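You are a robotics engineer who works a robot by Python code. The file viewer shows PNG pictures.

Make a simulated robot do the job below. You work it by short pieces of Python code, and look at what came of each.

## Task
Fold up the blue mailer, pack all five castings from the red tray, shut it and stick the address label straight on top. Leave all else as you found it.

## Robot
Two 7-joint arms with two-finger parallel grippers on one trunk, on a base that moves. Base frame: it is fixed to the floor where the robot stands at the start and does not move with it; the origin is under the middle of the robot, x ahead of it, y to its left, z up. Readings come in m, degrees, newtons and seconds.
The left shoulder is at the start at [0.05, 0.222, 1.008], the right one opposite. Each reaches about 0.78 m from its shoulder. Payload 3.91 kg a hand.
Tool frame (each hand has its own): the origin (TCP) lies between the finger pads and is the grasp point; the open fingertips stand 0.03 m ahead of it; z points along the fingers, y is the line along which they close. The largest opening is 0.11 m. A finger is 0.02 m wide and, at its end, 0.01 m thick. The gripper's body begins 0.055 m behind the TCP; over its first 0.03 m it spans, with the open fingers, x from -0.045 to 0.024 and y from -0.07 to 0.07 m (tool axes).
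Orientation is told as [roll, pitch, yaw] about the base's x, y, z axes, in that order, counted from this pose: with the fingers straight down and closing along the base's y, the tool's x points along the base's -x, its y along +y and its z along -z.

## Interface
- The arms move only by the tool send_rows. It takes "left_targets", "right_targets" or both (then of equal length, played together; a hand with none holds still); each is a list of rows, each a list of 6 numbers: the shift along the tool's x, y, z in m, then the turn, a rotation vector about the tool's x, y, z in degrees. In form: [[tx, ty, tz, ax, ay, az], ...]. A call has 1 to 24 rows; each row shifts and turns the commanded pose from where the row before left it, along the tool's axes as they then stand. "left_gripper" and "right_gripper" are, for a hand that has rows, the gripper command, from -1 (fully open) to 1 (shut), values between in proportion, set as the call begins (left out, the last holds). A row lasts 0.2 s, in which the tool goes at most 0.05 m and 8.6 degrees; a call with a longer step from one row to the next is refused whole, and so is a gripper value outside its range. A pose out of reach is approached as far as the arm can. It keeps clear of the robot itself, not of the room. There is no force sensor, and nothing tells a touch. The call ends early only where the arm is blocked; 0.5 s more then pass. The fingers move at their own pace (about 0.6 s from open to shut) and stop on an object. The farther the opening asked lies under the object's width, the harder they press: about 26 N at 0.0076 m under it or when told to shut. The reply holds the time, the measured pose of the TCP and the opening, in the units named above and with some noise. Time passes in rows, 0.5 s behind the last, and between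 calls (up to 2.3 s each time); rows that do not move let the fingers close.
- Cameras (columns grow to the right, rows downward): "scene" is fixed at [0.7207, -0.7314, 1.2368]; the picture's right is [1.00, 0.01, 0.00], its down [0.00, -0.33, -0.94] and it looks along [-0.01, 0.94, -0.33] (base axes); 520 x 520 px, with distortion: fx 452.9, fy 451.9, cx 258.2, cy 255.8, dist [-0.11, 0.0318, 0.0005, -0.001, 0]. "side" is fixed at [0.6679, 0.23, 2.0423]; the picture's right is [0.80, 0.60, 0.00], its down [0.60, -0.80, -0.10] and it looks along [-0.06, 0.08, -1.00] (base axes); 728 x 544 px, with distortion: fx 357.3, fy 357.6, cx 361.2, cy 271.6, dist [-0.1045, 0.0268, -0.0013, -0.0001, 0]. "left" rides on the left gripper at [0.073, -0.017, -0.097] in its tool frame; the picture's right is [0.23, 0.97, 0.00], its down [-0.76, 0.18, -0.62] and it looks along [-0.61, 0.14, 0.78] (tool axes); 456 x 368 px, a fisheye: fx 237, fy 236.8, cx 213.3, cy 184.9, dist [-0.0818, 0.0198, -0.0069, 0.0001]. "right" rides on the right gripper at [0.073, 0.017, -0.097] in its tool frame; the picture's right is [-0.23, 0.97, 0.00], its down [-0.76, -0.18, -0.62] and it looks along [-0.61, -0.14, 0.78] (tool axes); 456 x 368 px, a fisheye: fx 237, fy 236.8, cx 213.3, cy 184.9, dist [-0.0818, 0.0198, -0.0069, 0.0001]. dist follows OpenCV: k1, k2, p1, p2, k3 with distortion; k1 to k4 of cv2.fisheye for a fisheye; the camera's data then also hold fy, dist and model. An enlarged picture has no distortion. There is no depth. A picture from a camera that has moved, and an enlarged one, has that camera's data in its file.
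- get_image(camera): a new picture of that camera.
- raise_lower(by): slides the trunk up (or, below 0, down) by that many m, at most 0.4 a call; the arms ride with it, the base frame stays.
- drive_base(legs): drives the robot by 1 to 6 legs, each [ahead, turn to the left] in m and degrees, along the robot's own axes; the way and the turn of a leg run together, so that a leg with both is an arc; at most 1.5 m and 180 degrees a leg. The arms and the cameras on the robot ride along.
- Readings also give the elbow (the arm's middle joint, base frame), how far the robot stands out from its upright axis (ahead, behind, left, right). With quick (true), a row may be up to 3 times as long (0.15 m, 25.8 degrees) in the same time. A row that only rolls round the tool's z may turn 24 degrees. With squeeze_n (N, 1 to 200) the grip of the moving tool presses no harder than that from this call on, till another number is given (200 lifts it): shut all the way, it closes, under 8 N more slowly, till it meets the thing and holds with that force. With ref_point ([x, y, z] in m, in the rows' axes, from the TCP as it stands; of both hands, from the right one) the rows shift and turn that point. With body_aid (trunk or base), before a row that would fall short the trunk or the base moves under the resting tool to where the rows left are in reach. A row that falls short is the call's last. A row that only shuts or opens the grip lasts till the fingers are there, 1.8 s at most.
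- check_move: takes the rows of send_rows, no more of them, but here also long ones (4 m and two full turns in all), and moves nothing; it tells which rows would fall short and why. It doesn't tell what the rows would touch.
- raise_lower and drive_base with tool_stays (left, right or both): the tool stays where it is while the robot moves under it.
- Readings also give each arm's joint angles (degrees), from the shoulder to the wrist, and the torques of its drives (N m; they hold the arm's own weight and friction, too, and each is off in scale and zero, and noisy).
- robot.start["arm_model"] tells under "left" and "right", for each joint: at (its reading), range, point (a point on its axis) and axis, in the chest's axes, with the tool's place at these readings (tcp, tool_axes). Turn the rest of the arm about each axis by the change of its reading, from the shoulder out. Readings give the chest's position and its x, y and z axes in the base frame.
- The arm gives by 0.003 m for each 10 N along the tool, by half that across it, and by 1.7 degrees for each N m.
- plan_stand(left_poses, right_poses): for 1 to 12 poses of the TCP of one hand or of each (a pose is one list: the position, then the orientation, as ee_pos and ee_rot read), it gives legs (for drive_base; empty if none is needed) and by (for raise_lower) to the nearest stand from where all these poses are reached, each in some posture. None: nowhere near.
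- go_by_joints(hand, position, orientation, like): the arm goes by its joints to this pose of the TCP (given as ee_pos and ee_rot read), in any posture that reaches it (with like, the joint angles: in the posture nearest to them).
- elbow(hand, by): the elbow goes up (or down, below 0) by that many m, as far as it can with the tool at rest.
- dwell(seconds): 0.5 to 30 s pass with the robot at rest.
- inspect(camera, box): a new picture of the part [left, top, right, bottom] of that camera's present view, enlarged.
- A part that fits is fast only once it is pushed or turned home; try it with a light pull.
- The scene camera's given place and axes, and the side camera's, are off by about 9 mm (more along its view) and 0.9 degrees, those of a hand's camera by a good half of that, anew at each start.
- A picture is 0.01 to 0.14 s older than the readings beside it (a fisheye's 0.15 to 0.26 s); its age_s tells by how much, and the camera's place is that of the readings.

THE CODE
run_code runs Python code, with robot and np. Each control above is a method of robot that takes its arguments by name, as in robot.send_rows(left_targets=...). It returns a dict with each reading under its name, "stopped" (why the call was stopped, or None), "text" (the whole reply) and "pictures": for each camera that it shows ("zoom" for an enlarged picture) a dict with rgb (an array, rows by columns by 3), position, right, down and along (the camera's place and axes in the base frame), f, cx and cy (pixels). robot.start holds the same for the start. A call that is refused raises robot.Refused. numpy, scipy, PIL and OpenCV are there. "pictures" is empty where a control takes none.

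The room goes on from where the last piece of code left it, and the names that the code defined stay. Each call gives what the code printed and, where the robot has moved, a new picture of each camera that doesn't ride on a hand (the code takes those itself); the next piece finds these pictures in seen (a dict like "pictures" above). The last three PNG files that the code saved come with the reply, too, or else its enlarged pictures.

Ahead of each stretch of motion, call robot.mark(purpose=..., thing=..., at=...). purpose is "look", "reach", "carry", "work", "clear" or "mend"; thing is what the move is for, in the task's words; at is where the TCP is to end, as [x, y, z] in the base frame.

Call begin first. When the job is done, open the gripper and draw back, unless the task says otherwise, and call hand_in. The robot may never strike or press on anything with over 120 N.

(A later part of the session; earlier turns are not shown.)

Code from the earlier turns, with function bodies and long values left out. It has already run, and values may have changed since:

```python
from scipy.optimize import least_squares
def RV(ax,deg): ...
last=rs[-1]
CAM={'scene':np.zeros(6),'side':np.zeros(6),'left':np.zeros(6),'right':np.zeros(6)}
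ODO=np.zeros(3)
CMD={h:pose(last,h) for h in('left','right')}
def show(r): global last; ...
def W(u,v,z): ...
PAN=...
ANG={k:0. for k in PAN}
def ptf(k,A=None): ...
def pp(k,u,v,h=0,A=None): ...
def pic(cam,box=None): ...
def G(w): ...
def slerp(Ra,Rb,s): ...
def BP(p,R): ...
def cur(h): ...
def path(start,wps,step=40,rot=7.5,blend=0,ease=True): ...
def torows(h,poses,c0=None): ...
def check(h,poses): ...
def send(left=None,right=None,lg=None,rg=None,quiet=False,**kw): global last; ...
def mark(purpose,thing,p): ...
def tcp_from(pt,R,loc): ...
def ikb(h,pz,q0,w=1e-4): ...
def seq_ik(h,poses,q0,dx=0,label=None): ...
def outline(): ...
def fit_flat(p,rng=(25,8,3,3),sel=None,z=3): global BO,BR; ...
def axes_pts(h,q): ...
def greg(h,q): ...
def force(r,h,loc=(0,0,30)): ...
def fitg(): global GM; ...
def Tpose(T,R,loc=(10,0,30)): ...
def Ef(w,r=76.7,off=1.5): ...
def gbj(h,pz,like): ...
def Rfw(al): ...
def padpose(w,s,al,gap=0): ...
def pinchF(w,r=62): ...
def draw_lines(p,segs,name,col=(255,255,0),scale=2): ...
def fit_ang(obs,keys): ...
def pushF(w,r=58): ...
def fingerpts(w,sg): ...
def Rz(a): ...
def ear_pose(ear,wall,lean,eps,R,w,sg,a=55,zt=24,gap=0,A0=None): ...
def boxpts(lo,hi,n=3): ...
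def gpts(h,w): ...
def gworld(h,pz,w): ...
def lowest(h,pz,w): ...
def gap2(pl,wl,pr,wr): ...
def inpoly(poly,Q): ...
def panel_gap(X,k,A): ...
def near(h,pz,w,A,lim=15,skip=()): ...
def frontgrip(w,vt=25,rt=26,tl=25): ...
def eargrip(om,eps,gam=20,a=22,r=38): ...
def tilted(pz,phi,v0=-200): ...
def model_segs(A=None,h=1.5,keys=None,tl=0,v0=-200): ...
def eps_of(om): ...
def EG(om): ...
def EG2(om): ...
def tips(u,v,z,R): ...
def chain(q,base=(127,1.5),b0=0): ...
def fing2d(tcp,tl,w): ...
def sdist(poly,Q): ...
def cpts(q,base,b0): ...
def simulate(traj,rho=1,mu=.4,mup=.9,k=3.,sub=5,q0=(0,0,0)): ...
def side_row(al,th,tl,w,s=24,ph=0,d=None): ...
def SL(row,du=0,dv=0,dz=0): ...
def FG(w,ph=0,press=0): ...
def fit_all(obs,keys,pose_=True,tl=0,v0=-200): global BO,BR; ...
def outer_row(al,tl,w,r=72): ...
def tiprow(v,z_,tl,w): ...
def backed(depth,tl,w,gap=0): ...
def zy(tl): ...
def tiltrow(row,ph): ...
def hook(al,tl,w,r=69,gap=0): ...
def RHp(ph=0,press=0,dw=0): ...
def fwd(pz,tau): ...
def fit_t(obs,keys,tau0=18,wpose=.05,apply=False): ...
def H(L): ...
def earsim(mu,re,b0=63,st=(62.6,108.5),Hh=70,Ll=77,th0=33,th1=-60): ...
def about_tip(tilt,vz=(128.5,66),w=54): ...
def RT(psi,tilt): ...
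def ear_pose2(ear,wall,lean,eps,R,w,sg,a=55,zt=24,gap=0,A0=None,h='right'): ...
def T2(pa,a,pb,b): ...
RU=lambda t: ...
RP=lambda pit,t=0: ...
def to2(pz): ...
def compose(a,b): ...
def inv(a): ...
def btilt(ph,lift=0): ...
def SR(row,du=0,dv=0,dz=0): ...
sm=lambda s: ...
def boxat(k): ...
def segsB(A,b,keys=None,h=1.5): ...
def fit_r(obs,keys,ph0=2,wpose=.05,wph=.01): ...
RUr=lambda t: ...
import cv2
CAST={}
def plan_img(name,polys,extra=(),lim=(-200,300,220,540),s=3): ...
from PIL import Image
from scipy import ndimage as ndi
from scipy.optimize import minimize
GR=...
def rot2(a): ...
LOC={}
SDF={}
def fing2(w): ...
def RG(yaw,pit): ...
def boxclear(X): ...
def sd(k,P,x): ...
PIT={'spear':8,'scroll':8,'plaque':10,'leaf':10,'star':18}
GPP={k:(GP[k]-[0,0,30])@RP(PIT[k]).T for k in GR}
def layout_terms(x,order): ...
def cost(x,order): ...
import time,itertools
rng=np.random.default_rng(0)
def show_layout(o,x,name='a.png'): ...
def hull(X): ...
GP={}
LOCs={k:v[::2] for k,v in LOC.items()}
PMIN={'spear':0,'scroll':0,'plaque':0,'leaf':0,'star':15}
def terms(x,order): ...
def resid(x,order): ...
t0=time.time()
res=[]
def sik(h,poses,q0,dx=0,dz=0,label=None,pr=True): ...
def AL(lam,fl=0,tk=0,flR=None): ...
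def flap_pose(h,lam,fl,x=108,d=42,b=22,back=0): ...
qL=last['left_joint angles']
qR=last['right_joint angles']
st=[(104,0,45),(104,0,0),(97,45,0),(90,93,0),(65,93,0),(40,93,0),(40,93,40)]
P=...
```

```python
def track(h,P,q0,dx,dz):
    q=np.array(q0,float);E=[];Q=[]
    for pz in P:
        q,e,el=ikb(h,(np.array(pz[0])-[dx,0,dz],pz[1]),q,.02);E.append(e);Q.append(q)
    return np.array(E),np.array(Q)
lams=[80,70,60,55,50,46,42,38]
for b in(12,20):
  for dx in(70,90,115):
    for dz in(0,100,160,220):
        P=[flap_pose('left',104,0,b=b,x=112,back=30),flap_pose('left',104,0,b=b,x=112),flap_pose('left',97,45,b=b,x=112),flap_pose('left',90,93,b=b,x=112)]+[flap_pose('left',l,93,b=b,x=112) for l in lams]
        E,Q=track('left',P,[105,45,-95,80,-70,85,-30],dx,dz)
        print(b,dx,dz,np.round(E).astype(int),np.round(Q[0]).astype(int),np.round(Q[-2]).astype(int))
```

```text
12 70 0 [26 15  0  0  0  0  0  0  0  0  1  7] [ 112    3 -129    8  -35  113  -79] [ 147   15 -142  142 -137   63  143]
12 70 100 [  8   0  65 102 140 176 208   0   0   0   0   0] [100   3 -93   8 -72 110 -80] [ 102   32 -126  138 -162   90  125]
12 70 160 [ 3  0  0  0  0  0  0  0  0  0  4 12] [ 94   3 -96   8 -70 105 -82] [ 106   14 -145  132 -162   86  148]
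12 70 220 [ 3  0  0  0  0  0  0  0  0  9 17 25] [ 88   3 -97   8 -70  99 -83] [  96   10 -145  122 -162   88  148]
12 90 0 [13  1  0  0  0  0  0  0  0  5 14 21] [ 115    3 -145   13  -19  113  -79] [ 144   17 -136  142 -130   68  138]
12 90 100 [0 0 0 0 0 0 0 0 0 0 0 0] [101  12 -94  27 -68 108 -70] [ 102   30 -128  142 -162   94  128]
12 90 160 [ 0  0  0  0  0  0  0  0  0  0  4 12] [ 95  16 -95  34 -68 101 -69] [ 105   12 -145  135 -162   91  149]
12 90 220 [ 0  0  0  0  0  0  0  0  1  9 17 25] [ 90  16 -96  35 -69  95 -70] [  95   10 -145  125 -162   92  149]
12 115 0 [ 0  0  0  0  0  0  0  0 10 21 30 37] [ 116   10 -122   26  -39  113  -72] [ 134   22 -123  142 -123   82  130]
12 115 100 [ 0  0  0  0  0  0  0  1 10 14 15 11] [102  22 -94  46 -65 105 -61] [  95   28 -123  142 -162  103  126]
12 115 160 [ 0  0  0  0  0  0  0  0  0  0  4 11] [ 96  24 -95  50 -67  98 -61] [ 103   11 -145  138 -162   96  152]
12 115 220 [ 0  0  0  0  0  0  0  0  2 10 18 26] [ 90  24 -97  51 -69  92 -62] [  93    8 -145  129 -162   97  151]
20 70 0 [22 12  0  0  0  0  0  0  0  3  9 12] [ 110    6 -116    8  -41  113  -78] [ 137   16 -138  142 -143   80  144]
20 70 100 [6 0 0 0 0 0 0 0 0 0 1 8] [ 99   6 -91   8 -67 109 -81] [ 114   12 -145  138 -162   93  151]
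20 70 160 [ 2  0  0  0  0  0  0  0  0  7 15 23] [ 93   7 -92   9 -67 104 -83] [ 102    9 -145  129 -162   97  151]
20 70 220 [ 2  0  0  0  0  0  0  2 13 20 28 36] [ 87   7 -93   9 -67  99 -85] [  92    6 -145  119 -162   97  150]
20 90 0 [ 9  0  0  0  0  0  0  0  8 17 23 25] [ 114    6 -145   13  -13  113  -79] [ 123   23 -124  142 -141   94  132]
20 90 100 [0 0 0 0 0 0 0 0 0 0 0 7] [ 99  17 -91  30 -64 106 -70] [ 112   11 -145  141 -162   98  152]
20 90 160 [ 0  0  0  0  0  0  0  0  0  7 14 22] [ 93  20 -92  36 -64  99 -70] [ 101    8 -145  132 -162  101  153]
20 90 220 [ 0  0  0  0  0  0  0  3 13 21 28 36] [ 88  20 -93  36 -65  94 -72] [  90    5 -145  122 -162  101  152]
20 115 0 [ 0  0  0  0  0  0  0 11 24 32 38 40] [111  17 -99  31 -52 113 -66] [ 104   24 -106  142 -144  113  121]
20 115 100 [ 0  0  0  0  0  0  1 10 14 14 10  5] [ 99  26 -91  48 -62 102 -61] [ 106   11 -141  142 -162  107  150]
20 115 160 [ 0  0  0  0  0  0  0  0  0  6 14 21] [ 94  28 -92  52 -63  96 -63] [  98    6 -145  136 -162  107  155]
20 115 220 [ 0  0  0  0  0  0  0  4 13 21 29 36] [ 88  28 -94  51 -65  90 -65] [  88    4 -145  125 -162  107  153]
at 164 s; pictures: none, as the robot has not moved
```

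```python
DX=95
P=[tips(101,406,5,RG(-4,8)),tips(125,335,5,RG(-4,8)),tips(220,399,5,RG(16,19)),tips(220,399,60,RG(16,19))]
sik('left',P,qL,DX,0,['plaque','leaf','star','star up'])
for yaw,pit in((0,80),(10,80),(15,75)):
    sik('left',[tips(941-640+22,562-115,72,RG(yaw,pit))],[90,40,-100,50,-90,20,60],DX,0,[('label',yaw,pit)])
    sik('left',[tips(941-640+22,562-115,72,RG(yaw,pit))],[90,40,-100,50,-90,20,60],DX,-80,[('label low',yaw,pit)])
# way out
L0=cur('left');R0_=cur('right')
hovL=tips(-84.5-DX-10,440,110,RG(-11,8))
parkR=(np.array([-60.-DX,-330,210]),RG(45,10))
pl=path(L0,[(L0[0]-L0[1][:,2]*35+[0,0,55],L0[1],25),hovL],step=42,blend=1)
pr=path(R0_,[(R0_[0]-R0_[1][:,2]*35+[0,0,55],R0_[1],25),parkR],step=35,blend=1)
print(len(pl),len(pr))
for a in pl: print('L',np.round(a[0]),near('left',a,36,ANG,12))
for a in pr: print('R',np.round(a[0]),near('right',a,36,ANG,12))
check('left',pl);check('right',pr)
sik('left',[hovL],qL);sik('right',[parkR],qR);
```

```text
plaque [  97.   55. -103.   69.  -85.   77.    9.] 0.0 [-214.  451.  246.]
  leaf [  96.   47. -103.   69.  -85.   77.   17.] 0.0 [-181.  421.  249.]
  star [  92.   33. -101.   34.  -86.   67.   18.] 0.0 [-136.  361.  232.]
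  star up [  97.   32. -101.   33.  -86.   73.   17.] 0.0 [-137.  359.  258.]
  ('label', 0, 80) [  83.   42. -107.   38. -110.   -9.   33.] 0.0 [-167.  403.  193.]
  ('label low', 0, 80) [  97.   45. -119.   46. -113.   -4.   43.] 0.0 [-175.  414.  168.]
  ('label', 10, 80) [  60.   37.  -43.   46. -162.   14.   37.] 0.1 [-178.  385.  116.]
  ('label low', 10, 80) [  82.   46.  -82.   52. -157.   18.   62.] 0.0 [-179.  418.  120.]
  ('label', 15, 75) [  68.   39.  -62.   47. -162.   22.   53.] 2.6 [-170.  392.  147.]
  ('label low', 15, 75) [  91.   44.  -98.   52. -148.   24.   67.] 0.0 [-170.  409.  151.]
15 13
L [-12. 125.  53.] {'body-outL': 9, 'body-topL': 9, 'body-inL': 10}
L [-14. 125.  69.] {}
L [-17. 125.  92.] {}
L [-21. 126. 114.] {'fing-topL': 11, 'fing-inL': 11}
L [-30. 139. 129.] {}
L [-46. 166. 135.] {}
L [-64. 200. 136.] {}
L [-83. 235. 136.] {}
L [-102.  270.  137.] {}
L [-120.  304.  137.] {}
L [-139.  339.  138.] {}
L [-158.  374.  139.] {}
L [-176.  408.  139.] {}
L [-189.  432.  140.] {}
L [-194.  441.  140.] {}
R [ -10. -124.   59.] {}
R [ -13. -124.   76.] {}
R [ -16. -124.  100.] {}
R [ -21. -126.  124.] {}
R [ -31. -139.  141.] {}
R [ -47. -163.  153.] {}
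R [ -65. -191.  162.] {}
R [ -83. -219.  172.] {}
R [-101. -247.  181.] {}
R [-119. -275.  191.] {}
R [-137. -302.  201.] {}
R [-150. -322.  207.] {}
R [-155. -330.  210.] {}
check left every row is in reach
check right every row is in reach
  0 [113.  92. -93. 110. -85. 101.   8.] 0.0 [-483.  515.  231.]
  0 [ 136.   72. -110.  108.  -68.   98.   -7.] 0.0 [-406. -504.  303.]
at 164 s; pictures: scene, side
```

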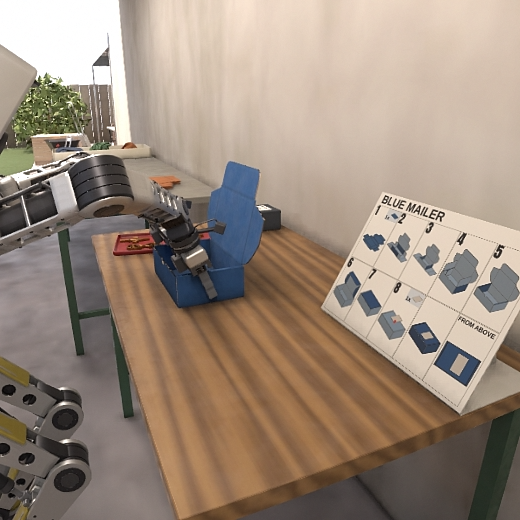

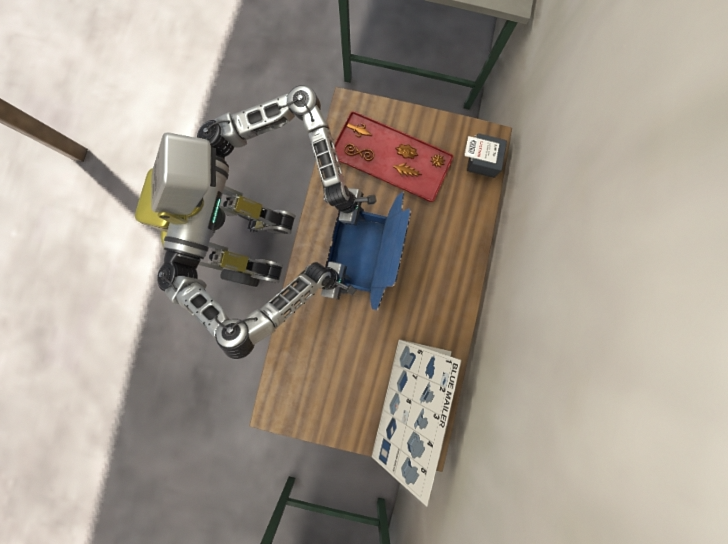

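```python
hovL=tips(125-DX-14,335,85,RG(-4,8))
parkR=(np.array([20.-DX,-290,170]),RG(30,8))
pl=[L0]+path(L0,[(L0[0]-L0[1][:,2]*35+[0,0,55],L0[1],27),(np.array([-8,220,138.]),RG(-2,14)),hovL],step=42,blend=1)
pr=[R0_]+path(R0_,[(R0_[0]-R0_[1][:,2]*35+[0,0,55],R0_[1],27),parkR],step=32,blend=1)
print(len(pl),len(pr),[near('left',a,36,ANG,9) for a in pl],[near('right',a,36,ANG,9) for a in pr])
mark('clear','blue mailer',hovL[0])
r=send(left=pl,right=pr,lg=G(36))
pre=pic('side',[300,100,480,320]);Image.fromarray(pre['rgb']).save('a.png')
print(ODO,CAM)
```

```text
12 12 [{'body-front': 8, 'body-efL': 7, 'body-outL': 3, 'body-topL': 3, 'body-inL': 4}, {}, {}, {}, {}, {}, {}, {}, {}, {}, {}, {}] [{'body-outR': 8, 'body-topR': 8, 'body-inR': 8}, {}, {}, {}, {}, {}, {}, {}, {}, {}, {}, {}]
l err mm [-0.4  1.8 -2.6] deg [-0.3 -0.2  0.1] box [ 11.4 337.1 112.1] w 0.036 q [104.4, 49.0, -99.5, 71.9, -83.8, 86.4, 18.3] tq [11.57, -0.44, 7.42, -1.38, -0.11, -0.42, 0.07] elb [-288.  430.  277.]
r err mm [2.2 2.1 0. ] deg [ 0.1 -0.1  0.1] box [ -72.8 -287.9  170. ] w 0.0361 q [128.8, 54.8, -117.8, 96.5, -69.3, 84.6, 7.0] tq [10.75, -3.44, 5.44, -1.97, -0.14, -0.11, 0.0] elb [-340. -462.  340.]
clock: 166.6 | left joints allow a turn about the tool's z of: [190.0, -150.0] | right joints allow a turn about the tool's z of: [170.0, -180.0] | robot x, y, heading: [0.0482, 0.1403, 24.7] | chest position: [0.0452, 0.1404, 1.0091] | stopped: None
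[0. 0. 0.] {'scene': array([ 0.0048,  0.0021,  0.0014, -0.011 , -0.0006,  0.0015]), 'side': array([-0.0031, -0.0004, -0.0082, -0.0005,  0.0003, -0.0012]), 'left': array([ 0.0017, -0.0061, -0.0019, -0.004 , -0.0012,  0.0069]), 'right': array([ 0.0024, -0.002 ,  0.0065, -0.0022, -0.0004, -0.0043])}
at 167 s; pictures: scene, side, a.png
```

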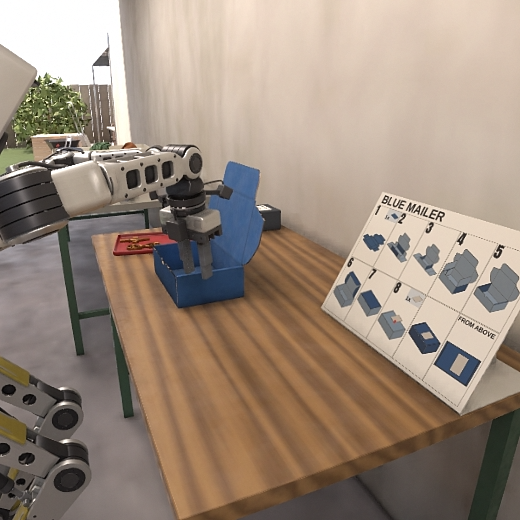

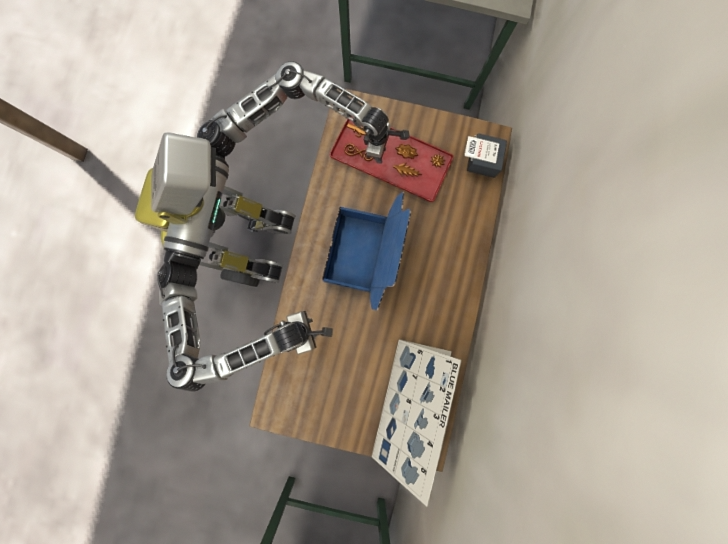

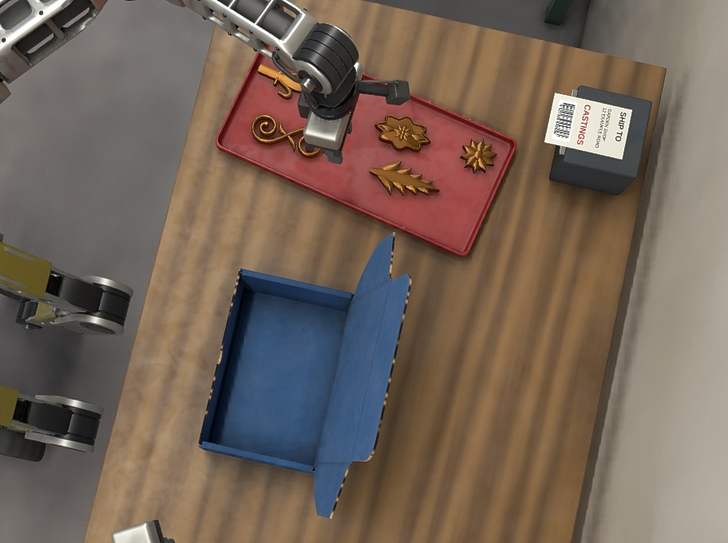

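```python
pA=pic('left');pRa=pic('right')
mark('reach','castings in the red tray',hovL[0]+[DX,0,0])
r=robot.drive_base(legs=[[DX/1000,0]]);print(r['text'])
old={h:CMD[h] for h in CMD};rb=last
# commanded poses ride with the chest
def ride(rb,r):
    C0=np.array(rb['chest axes']).T;C1=np.array(r['chest axes']).T
    a=np.degrees(np.arctan2(C1[1,0],C1[0,0])-np.arctan2(C0[1,0],C0[0,0]));Q=Rz(a)
    for h in CMD: CMD[h]=(Q@(CMD[h][0]-np.array(rb['chest position']))+np.array(r['chest position']),Q@CMD[h][1])
ride(rb,r);show(r)
pB=pic('left')
def cast_segs(z=10,names=None):
    S=[]
    for k in names or CAST:
        X=np.array(CAST[k])[::12,:2];X=[W(a,b,z) for a,b in X];S+=list(zip(X,X[1:]+X[:1]))
    return S
draw_lines(pA,cast_segs(7),'a.png',col=(0,255,255));draw_lines(pB,cast_segs(7),'b.png',col=(0,255,255))
```

```text
clock: 167.9
left_ee_pos: [0.4942, 0.7197, 0.8937]
left_ee_rot: [0.1, 7.8, -159.5]
left_width: 0.036
left_joint angles: [104.5, 48.6, -99.6, 71.5, -83.8, 86.8, 18.2]
left_joint torques: [11.87, -0.32, 7.68, -1.66, -0.07, -0.38, 0.03]
left_elbow: [0.1833, 0.6801, 1.0567]
right_ee_pos: [0.6735, 0.1153, 0.9492]
right_ee_rot: [0.0, 8.0, -125.6]
right_width: 0.0361
right_joint angles: [128.8, 54.8, -117.9, 96.5, -69.4, 84.6, 7.1]
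right_joint torques: [10.51, -4.05, 5.63, -1.95, -0.08, -0.25, -0.02]
right_elbow: [0.503, -0.15, 1.1194]
trunk travel left (down, up): [-0.25, 0.233]
robot x, y, heading: [0.1273, 0.1813, 24.7]
stands out: [0.64, 0.293, 0.495, 0.526]
chest position: [0.1318, 0.1805, 1.0073]
chest axes: [[0.909, 0.4167, -0.0003], [-0.4167, 0.909, 0.0], [0.0003, 0.0001, 1.0]]
l err mm [0.  0.3 0.3] deg [-0.1  0.2  0.1] box [106.9 337.1 113.2] w 0.036 q [104.5, 48.6, -99.6, 71.5, -83.8, 86.8, 18.2] tq [11.87, -0.32, 7.68, -1.66, -0.07, -0.38, 0.03] elb [-193.  429.  276.]
r err mm [0.4 1.1 0.5] deg [-0.  0. -0.] box [  21.2 -287.5  168.7] w 0.0361 q [128.8, 54.8, -117.9, 96.5, -69.4, 84.6, 7.1] tq [10.51, -4.05, 5.63, -1.95, -0.08, -0.25, -0.02] elb [-244. -459.  339.]
clock: 167.9 | robot x, y, heading: [0.1273, 0.1813, 24.7] | chest position: [0.1318, 0.1805, 1.0073] | stopped: None
at 168 s; pictures: scene, side, a.png, b.png
```

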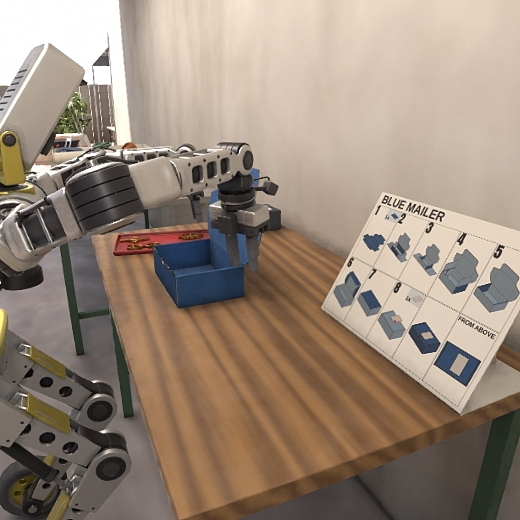

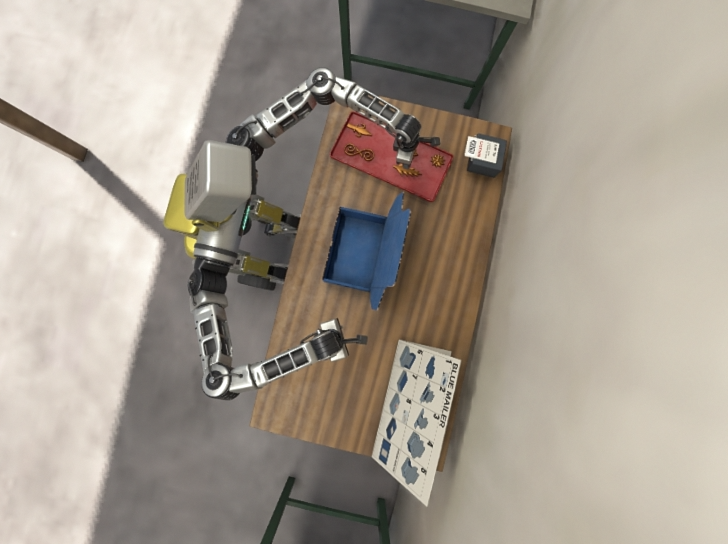

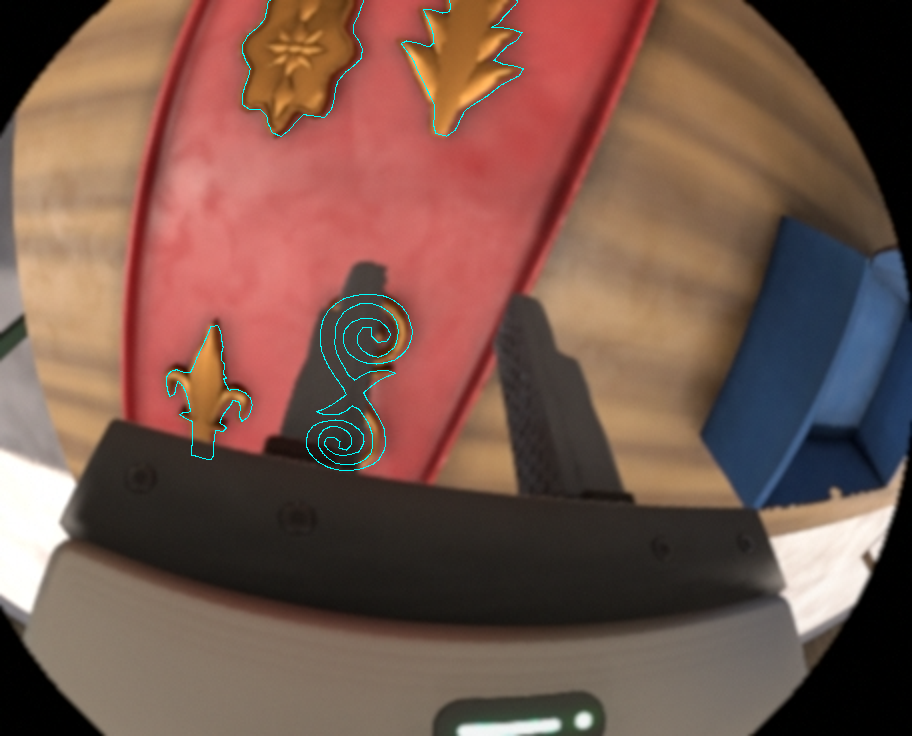

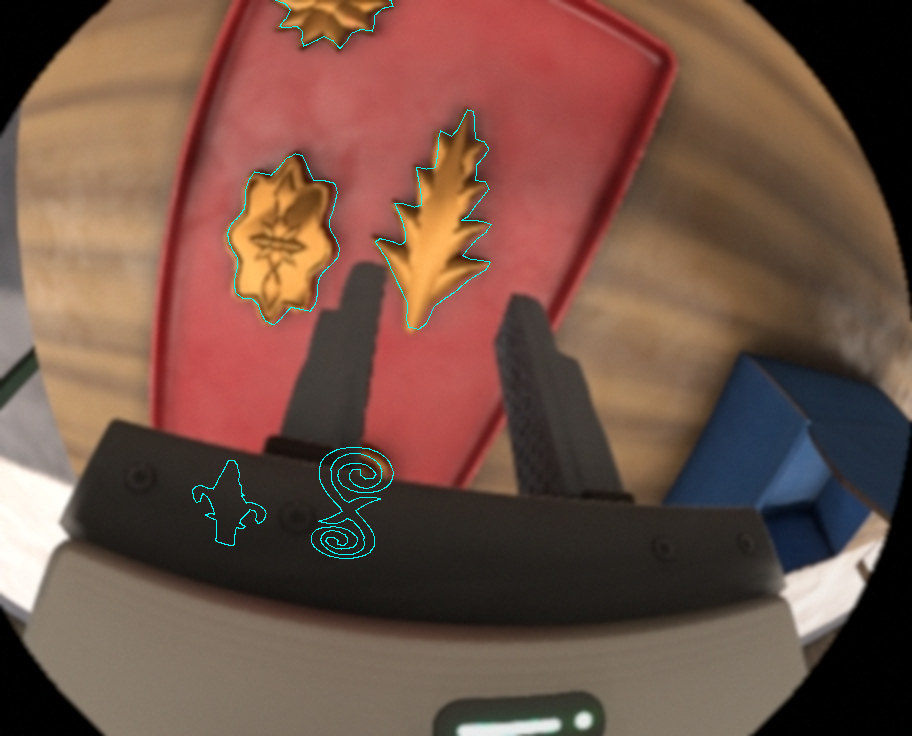

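```python
r0=robot.get_image(camera='left')
try:
    show(r0)
except Exception as e: print(r0['text'])
gp=tips(125,335,5.2,RG(-4,8))
L0=cur('left')
pl=path(L0,[(gp[0]+[-2,0,28],gp[1],30),(gp[0],gp[1],16)],blend=0.5)
mark('reach','leaf casting',gp[0])
r=send(left=pl,lg=G(58));print(len(pl),force(r,'left'))
p=pic('left');draw_lines(p,cast_segs(7),'a.png',col=(0,255,255))
```

```text
taken
l err mm [1.1 0.7 0.3] deg [-0.1  0.2  0.1] box [122.  335.9  35.2] w 0.058 q [95.7, 46.7, -100.8, 68.4, -86.2, 77.8, 17.3] tq [12.68, -0.1, 7.65, -1.16, 0.0, -0.22, 0.06] elb [-182.  421.  246.]
r err mm [0.7 1.  0.7] deg [ 0.1  0.  -0.2] box [  21.4 -287.6  168.9] w 0.0361 q [128.8, 54.8, -117.9, 96.5, -69.4, 84.6, 7.1] tq [10.2, -4.5, 5.64, -2.17, -0.04, -0.19, -0.04] elb [-243. -458.  334.]
clock: 169.5 | left joints allow a turn about the tool's z of: [190.0, -150.0] | robot x, y, heading: [0.1278, 0.1815, 24.7] | chest position: [0.1321, 0.1806, 1.0073] | stopped: None
5 (array([-0.4,  0.1,  2.1]), array([ 0.73, -0.49, -1.25,  0.45, -0.05,  0.  , -0.06]))
at 169 s; pictures: scene, side, a.png
```

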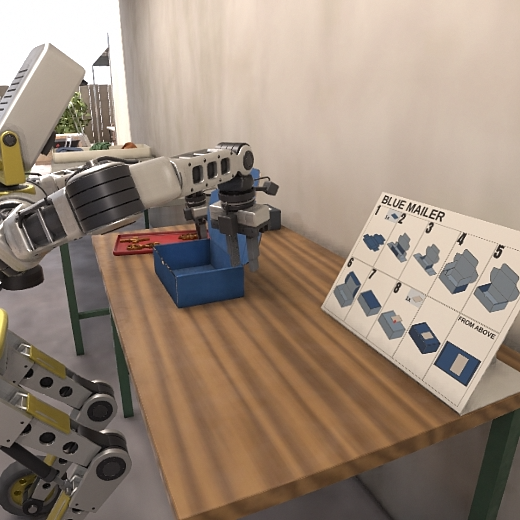

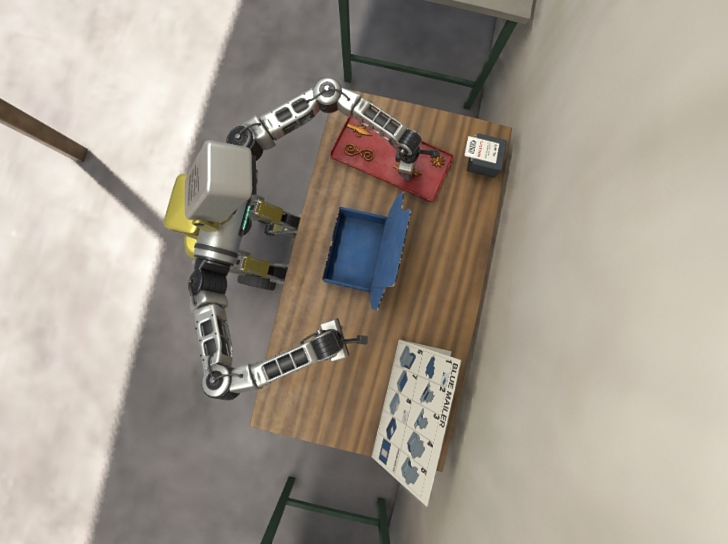

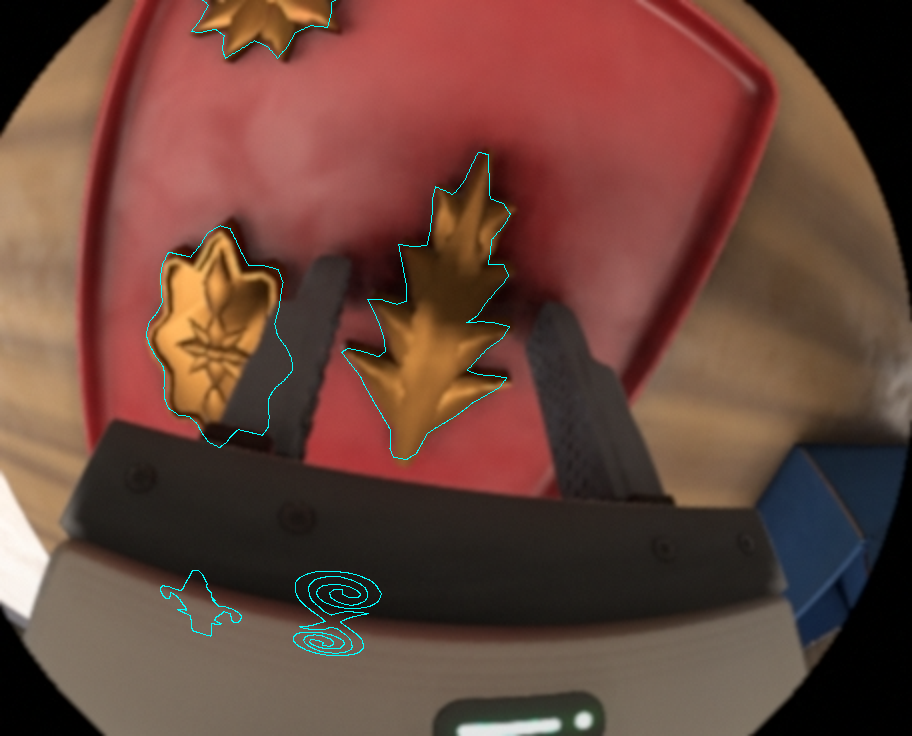

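```python
def piece_pts(k,gpose):
    X=np.array(CAST[k])[::15,:2];X=np.r_[np.c_[X,np.full(len(X),3.)],np.c_[X,np.full(len(X),12.)]]
    return (X-gpose[0])@gpose[1]
def carry_path(g,dest,zc=108,pre=12):
    Rm=slerp(g[1],dest[1],.5);up=lambda P,z:np.array([P[0][0],P[0][1],z+29.7])
    a=g[0]+[0,0,38];b=up(dest,zc);m=np.array([min(b[0]+0.15*(g[0][0]-b[0]),15),215,zc+29.7])
    wps=[(a,g[1],24),(m,Rm,42),(b+[-3,14,0],dest[1],42),(b+[-3,0,-22],dest[1],30),(dest[0]+[0,0,pre],dest[1],30),(dest[0],dest[1],10)]
    return path(g,wps,blend=0.8)
def audit(poses,w,Y=None,lim=8):
    worst={}
    for a in poses:
        d=near('left',a,w,ANG,lim,skip=('base',))
        if Y is not None:
            X=Y@a[1].T+a[0]
            for k in PAN:
                if k!='base':
                    g=panel_gap(X,k,ANG)
                    if g<lim: d['piece-'+k]=int(g)
        for k,v in d.items(): worst[k]=min(v,worst.get(k,99))
    print(len(poses),'rows; near:',worst);return worst
dest=tips(-3,-68,5.4,RG(0,8));Y=piece_pts('leaf',gp)
pl=carry_path(gp,dest);wv=audit(pl,50,Y);check('left',pl)
if min(wv.values(),default=9)>=4:
    mark('reach','leaf casting',gp[0])
    r=send(left=[gp],lg=1)
    if 0.036<r['left_width']<0.052:
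        mark('carry','leaf casting',dest[0]);r=send(left=pl);print(force(r,'left'))
        p=pic('left');Image.fromarray(p['rgb']).resize((912,736)).save('a.png')
```

```text
19 rows; near: {'body-topR': 4, 'body-inR': 4, 'body-outR': 7}
check left every row is in reach
l err mm [1.1 0.7 0.4] deg [-0.1  0.2  0.1] box [122.  335.9  35.3] w 0.0494 q [95.7, 46.7, -100.8, 68.5, -86.3, 77.9, 17.3] tq [12.34, 0.32, 7.61, -1.6, 0.0, -0.35, 0.03] elb [-182.  421.  246.]
r err mm [0.7 1.1 0.7] deg [ 0.1  0.  -0.2] box [  21.5 -287.6  168.9] w 0.0361 q [128.8, 54.8, -117.9, 96.5, -69.4, 84.6, 7.1] tq [10.31, -4.31, 5.62, -2.25, -0.02, -0.21, -0.02] elb [-243. -458.  334.]
clock: 170.4 | left joints allow a turn about the tool's z of: [190.0, -150.0] | robot x, y, heading: [0.1278, 0.1815, 24.7] | chest position: [0.1321, 0.1806, 1.0073] | stopped: None
l err mm [0.6 0.1 0.2] deg [-0.  0. -0.] box [ -6.6 -67.9  35.3] w 0.0494 q [99.6, 1.7, -102.1, 84.2, -87.1, 78.1, 81.7] tq [12.23, 2.69, 8.6, -2.03, -0.22, -0.24, 0.07] elb [-102.  209.  276.]
r err mm [0.8 1.  0.6] deg [ 0.1  0.  -0.2] box [  21.6 -287.6  168.8] w 0.0361 q [128.7, 54.8, -117.9, 96.6, -69.4, 84.5, 7.2] tq [10.29, -4.2, 5.83, -2.11, -0.05, -0.23, -0.04] elb [-243. -458.  334.]
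clock: 174.5 | left joints allow a turn about the tool's z of: [250.0, -90.0] | robot x, y, heading: [0.1278, 0.1815, 24.7] | chest position: [0.1322, 0.1806, 1.0078] | stopped: None
(array([-0.5,  0.5, -1.6]), array([ 0.75, -1.5 , -0.83,  0.4 , -0.12,  0.07, -0.07]))
at 175 s; pictures: scene, side, a.png
```

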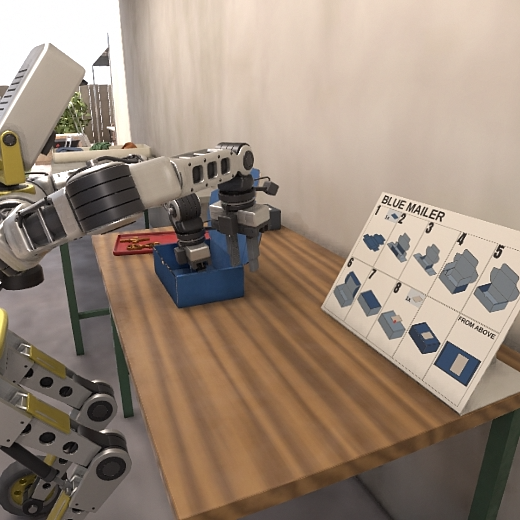

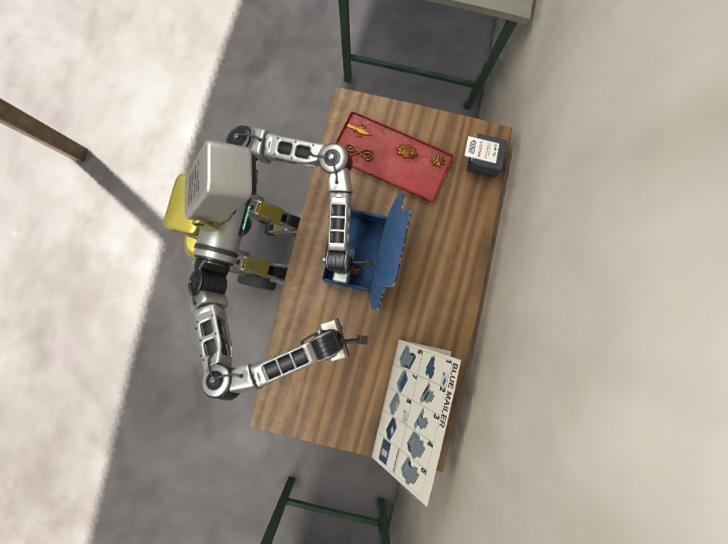

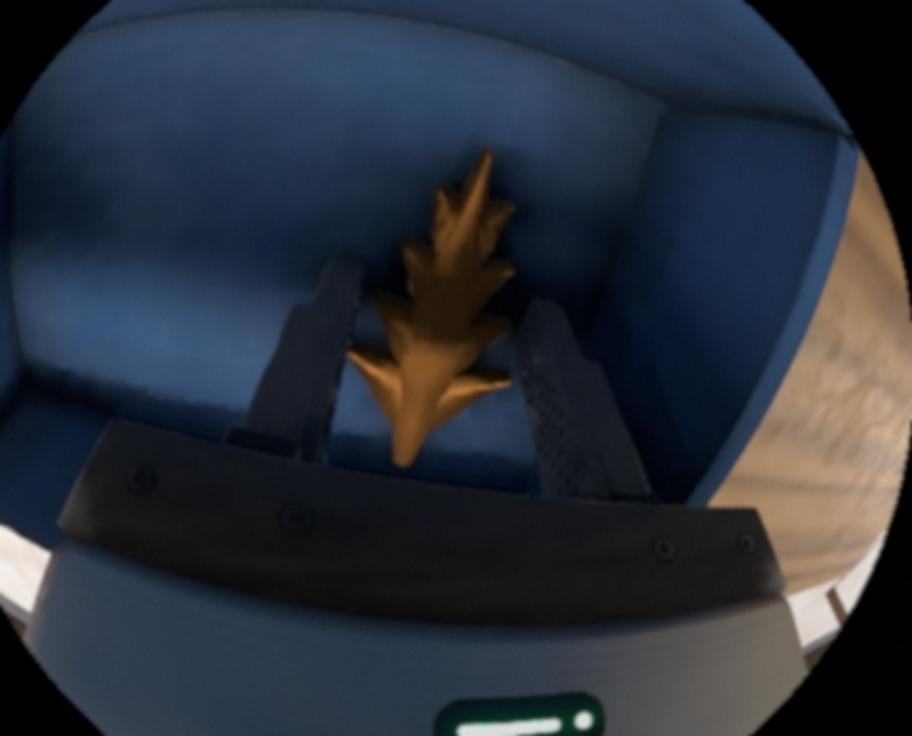

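```python
def return_path(s,g,zc=100):
    Rm=slerp(s[1],g[1],.5);b=np.array([s[0][0]-4,s[0][1],zc+29.7])
    m=np.array([min(b[0]+0.15*(g[0][0]-b[0]),15),200,zc+29.7])
    wps=[(b+[0,0,-30],s[1],30),(b+[0,18,0],s[1],36),(m,Rm,43),(g[0]+[-3,-4,42],g[1],43),(g[0]+[-1,0,16],g[1],26),(g[0],g[1],12)]
    return [s]+path(s,wps,blend=0.8)
s=cur('left');gp=tips(101.3,406.3,5.2,RG(-4,8))
pl=return_path(s,gp);wv=audit(pl,65);check('left',pl)
mark('reach','plaque casting',gp[0])
r=send(left=pl,lg=G(65));print(force(r,'left'))
p=pic('left');draw_lines(p,cast_segs(7),'a.png',col=(0,255,255))
Image.fromarray(pic('side',[300,100,480,320])['rgb']).save('b.png')
```

```text
20 rows; near: {'fing-efR': 7, 'fing-ebR': 7, 'fing-topR': 5, 'fing-inR': 4, 'body-efR': 5, 'body-outR': 7, 'body-topR': 2, 'body-inR': 2}
check left every row is in reach
l err mm [ 0.1 -0.9 -0. ] deg [0.  0.4 0.1] box [ 97.2 405.6  34.9] w 0.0647 q [95.9, 55.1, -101.3, 68.7, -85.7, 77.8, 9.0] tq [11.78, 0.33, 7.71, -1.04, -0.03, -0.22, 0.07] elb [-215.  449.  246.]
r err mm [0.7 1.1 0.5] deg [ 0.1  0.  -0.2] box [  21.5 -287.6  168.7] w 0.0361 q [128.5, 54.9, -118.0, 96.8, -69.6, 84.3, 7.2] tq [10.58, -4.08, 5.72, -2.02, 0.0, -0.15, -0.04] elb [-243. -462.  342.]
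clock: 179.3 | left joints allow a turn about the tool's z of: [180.0, -160.0] | robot x, y, heading: [0.1278, 0.1815, 24.7] | chest position: [0.1317, 0.1806, 1.0113] | stopped: None
(array([-0.3, -0.4,  2. ]), array([ 0.81, -0.91, -1.32,  0.25, -0.08,  0.04, -0.07]))
at 179 s; pictures: scene, side, a.png, b.png
```

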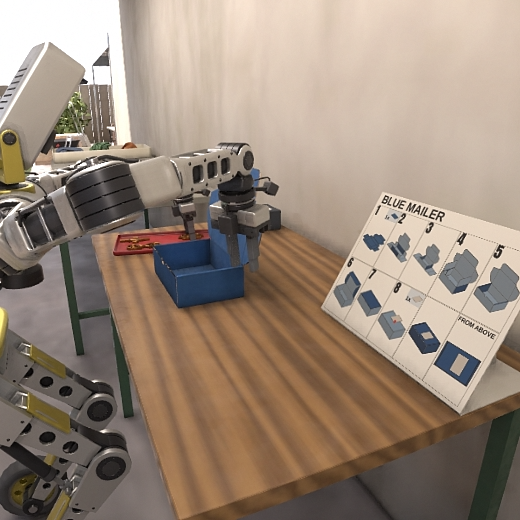

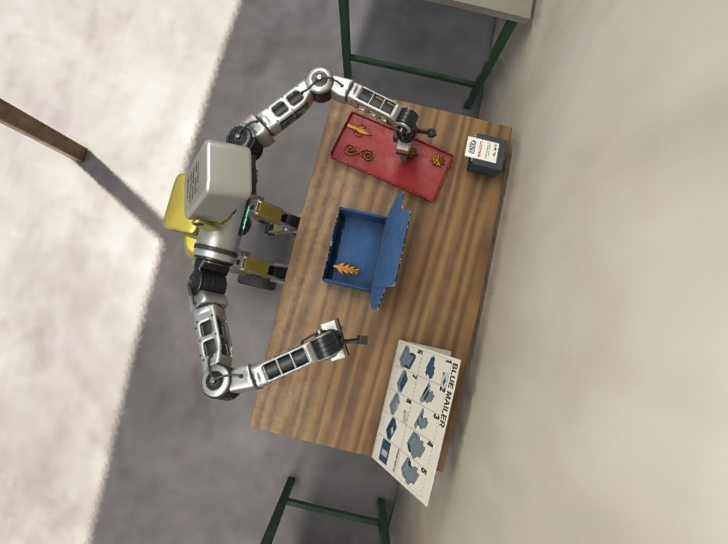

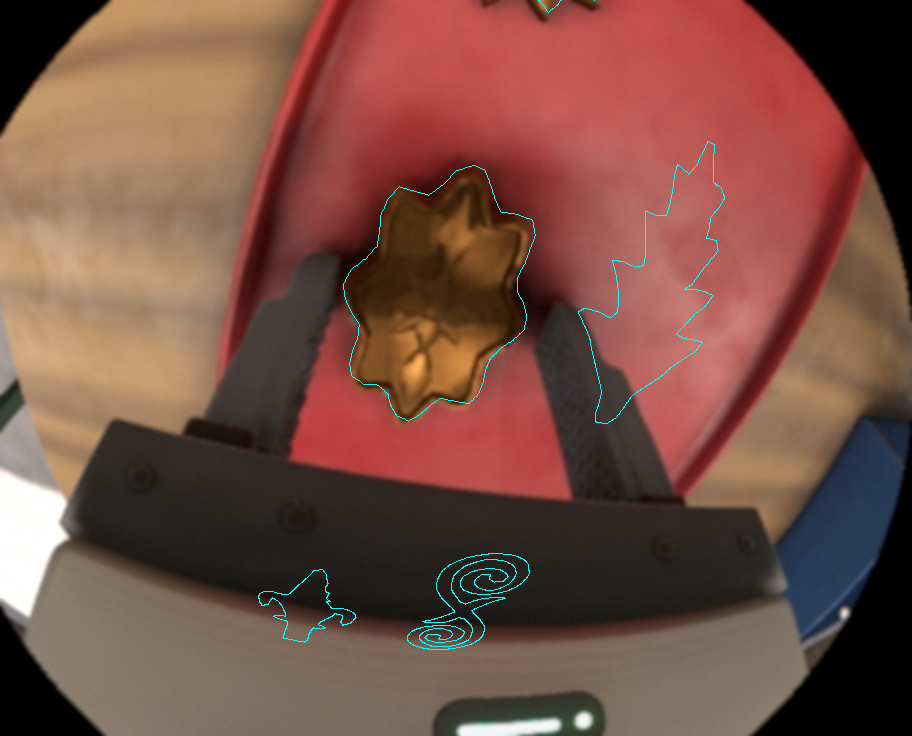

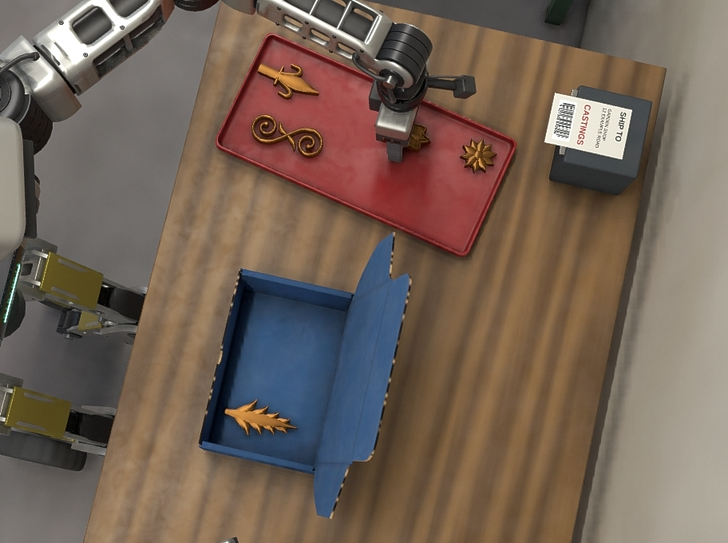

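```python
dest=tips(-4,2,5.4,RG(0,8));Y=piece_pts('plaque',gp)
pl=carry_path(gp,dest);wv=audit(pl,56,Y);check('left',pl)
if min(wv.values(),default=9)>=4:
    r=send(left=[gp],lg=1,quiet=True);print(r['left_width'])
    if 0.045<r['left_width']<0.060:
        mark('carry','plaque casting',dest[0]);r=send(left=pl);print(force(r,'left'))
        p=pic('left');Image.fromarray(p['rgb']).resize((912,736)).save('a.png')
```

```text
18 rows; near: {}
check left every row is in reach
0.0551
l err mm [0.7 0.5 2.2] deg [-0.3  0.3 -0.3] box [-7.4  2.5 37.3] w 0.0551 q [100.7, 15.0, -102.9, 95.9, -88.4, 77.4, 80.0] tq [11.76, 1.36, 8.43, -2.51, -0.22, -0.22, 0.01] elb [-106.  277.  276.]
r err mm [0.8 1.  0.7] deg [ 0.1  0.  -0.2] box [  21.6 -287.6  168.9] w 0.0361 q [128.9, 54.8, -117.8, 96.4, -69.3, 84.8, 7.1] tq [10.22, -4.15, 5.55, -2.09, -0.02, -0.23, -0.05] elb [-242. -458.  335.]
clock: 184.2 | left joints allow a turn about the tool's z of: [250.0, -90.0] | robot x, y, heading: [0.1278, 0.1815, 24.7] | chest position: [0.1327, 0.1804, 1.0081] | stopped: None
(array([-0.7,  0.7, -0.3]), array([ 0.72, -0.62, -0.79,  1.09, -0.1 ,  0.  , -0.01]))
at 184 s; pictures: scene, side, a.png
```

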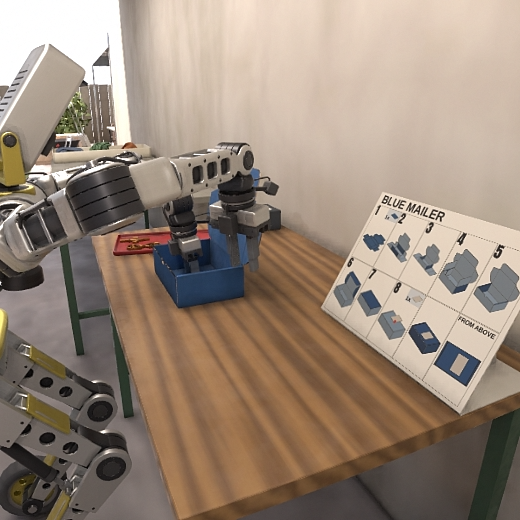

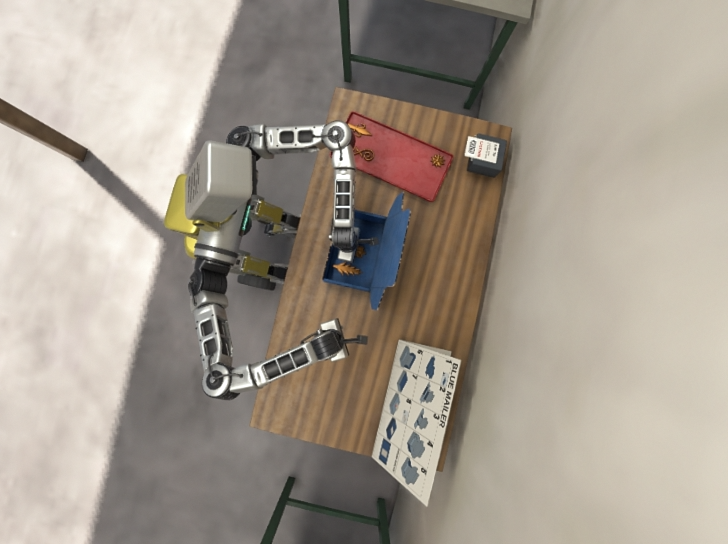

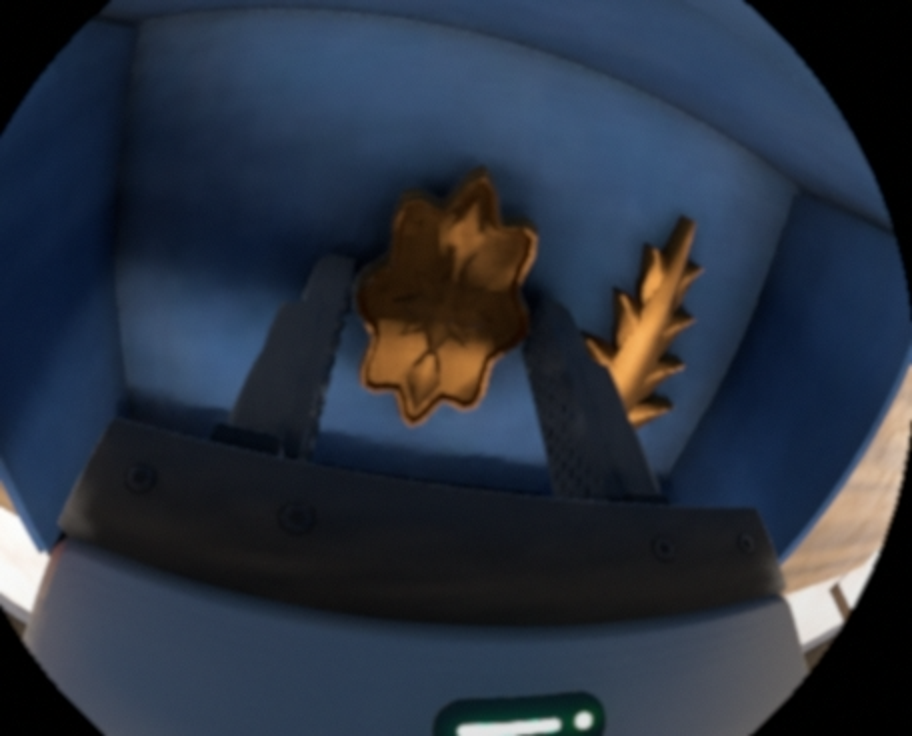

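```python
s=cur('left');gp=tips(-69.3,363.2,5.2,RG(-4,8))
pl=return_path(s,gp);wv=audit(pl,62);check('left',pl)
mark('reach','scroll casting',gp[0])
r=send(left=pl,lg=G(62));print(force(r,'left'))
p=pic('left');draw_lines(p,cast_segs(7,['scroll','spear']),'a.png',col=(0,255,255))
Image.fromarray(pic('side',[300,100,480,320])['rgb']).save('b.png')
```

```text
17 rows; near: {}
check left every row is in reach
l err mm [-0.9 -0.8  0.2] deg [-0.3  0.1  0.1] box [-74.3 362.7  35.1] w 0.0619 q [99.9, 84.3, -101.3, 119.1, -93.6, 81.3, 30.8] tq [5.66, -1.15, 7.55, -1.04, -0.12, -0.4, 0.01] elb [-350.  513.  234.]
r err mm [0.7 1.1 0.7] deg [ 0.1  0.  -0.2] box [  21.5 -287.6  168.9] w 0.0361 q [128.7, 54.9, -117.9, 96.6, -69.4, 84.5, 7.2] tq [10.38, -4.69, 5.57, -2.21, -0.06, -0.16, -0.03] elb [-240. -460.  336.]
clock: 188.3 | left joints allow a turn about the tool's z of: [200.0, -140.0] | robot x, y, heading: [0.1278, 0.1815, 24.7] | chest position: [0.1336, 0.1804, 1.0088] | stopped: None
(array([-1.6,  0.2,  3.9]), array([ 1.21, -0.24, -1.33,  0.82, -0.08,  0.01, -0.01]))
at 188 s; pictures: scene, side, a.png, b.png
```

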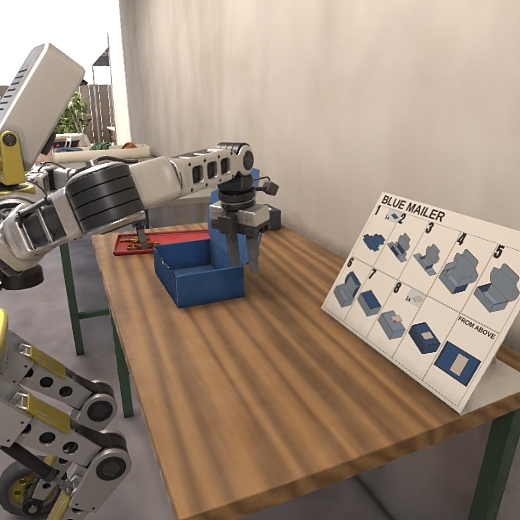

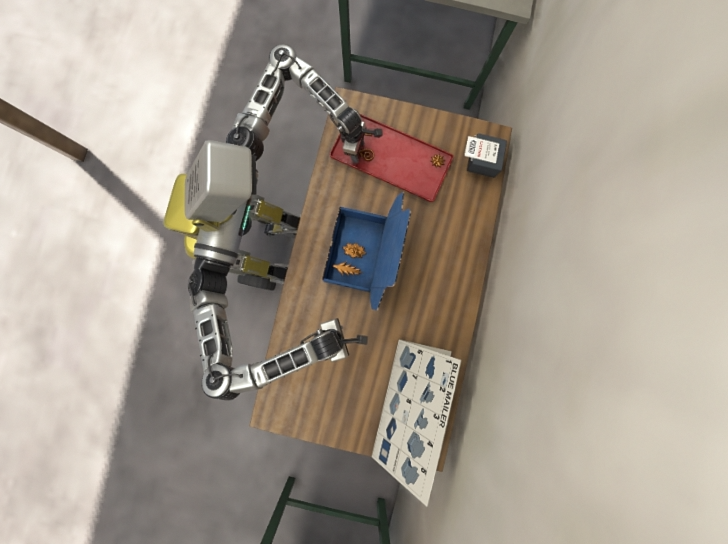

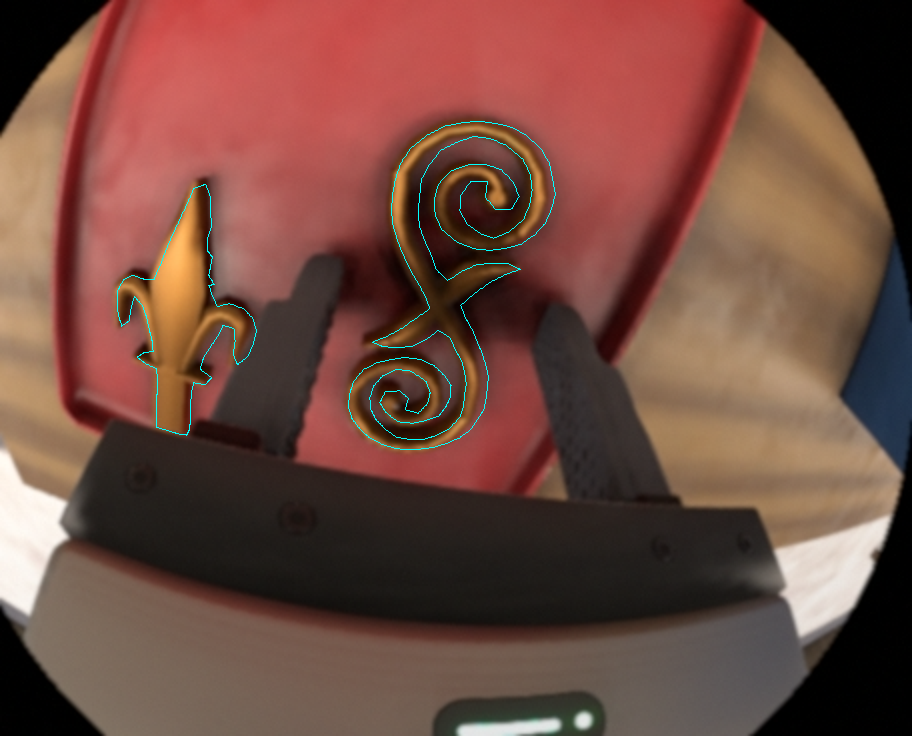

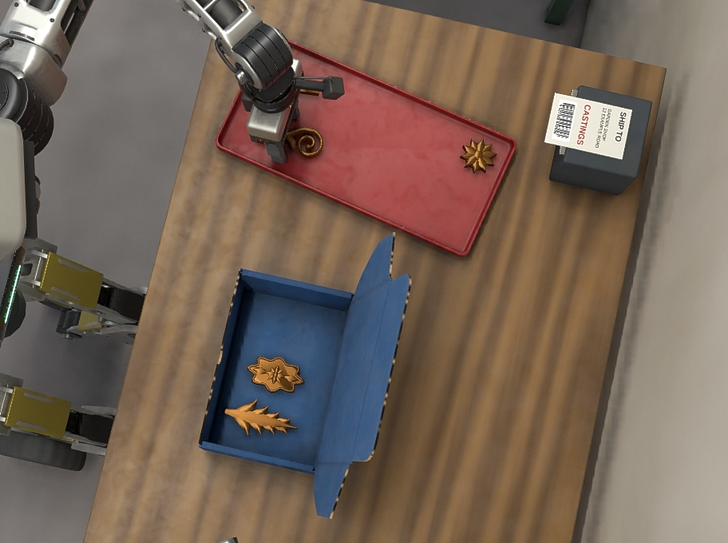

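```python
dest=tips(-3,70,5.4,RG(0,8));Y=piece_pts('scroll',gp)
pl=carry_path(gp,dest);wv=audit(pl,46,Y);check('left',pl)
if min(wv.values(),default=9)>=4:
    r=send(left=[gp],lg=1,quiet=True);print(r['left_width'])
    if 0.018<r['left_width']<0.050:
        mark('carry','scroll casting',dest[0]);r=send(left=pl);print(force(r,'left'))
        p=pic('left');Image.fromarray(p['rgb']).resize((912,736)).save('a.png')
```

```text
15 rows; near: {'body-topL': 3, 'body-inL': 4, 'body-outL': 5}
check left every row is in reach
at 188 s; pictures: scene, side
```

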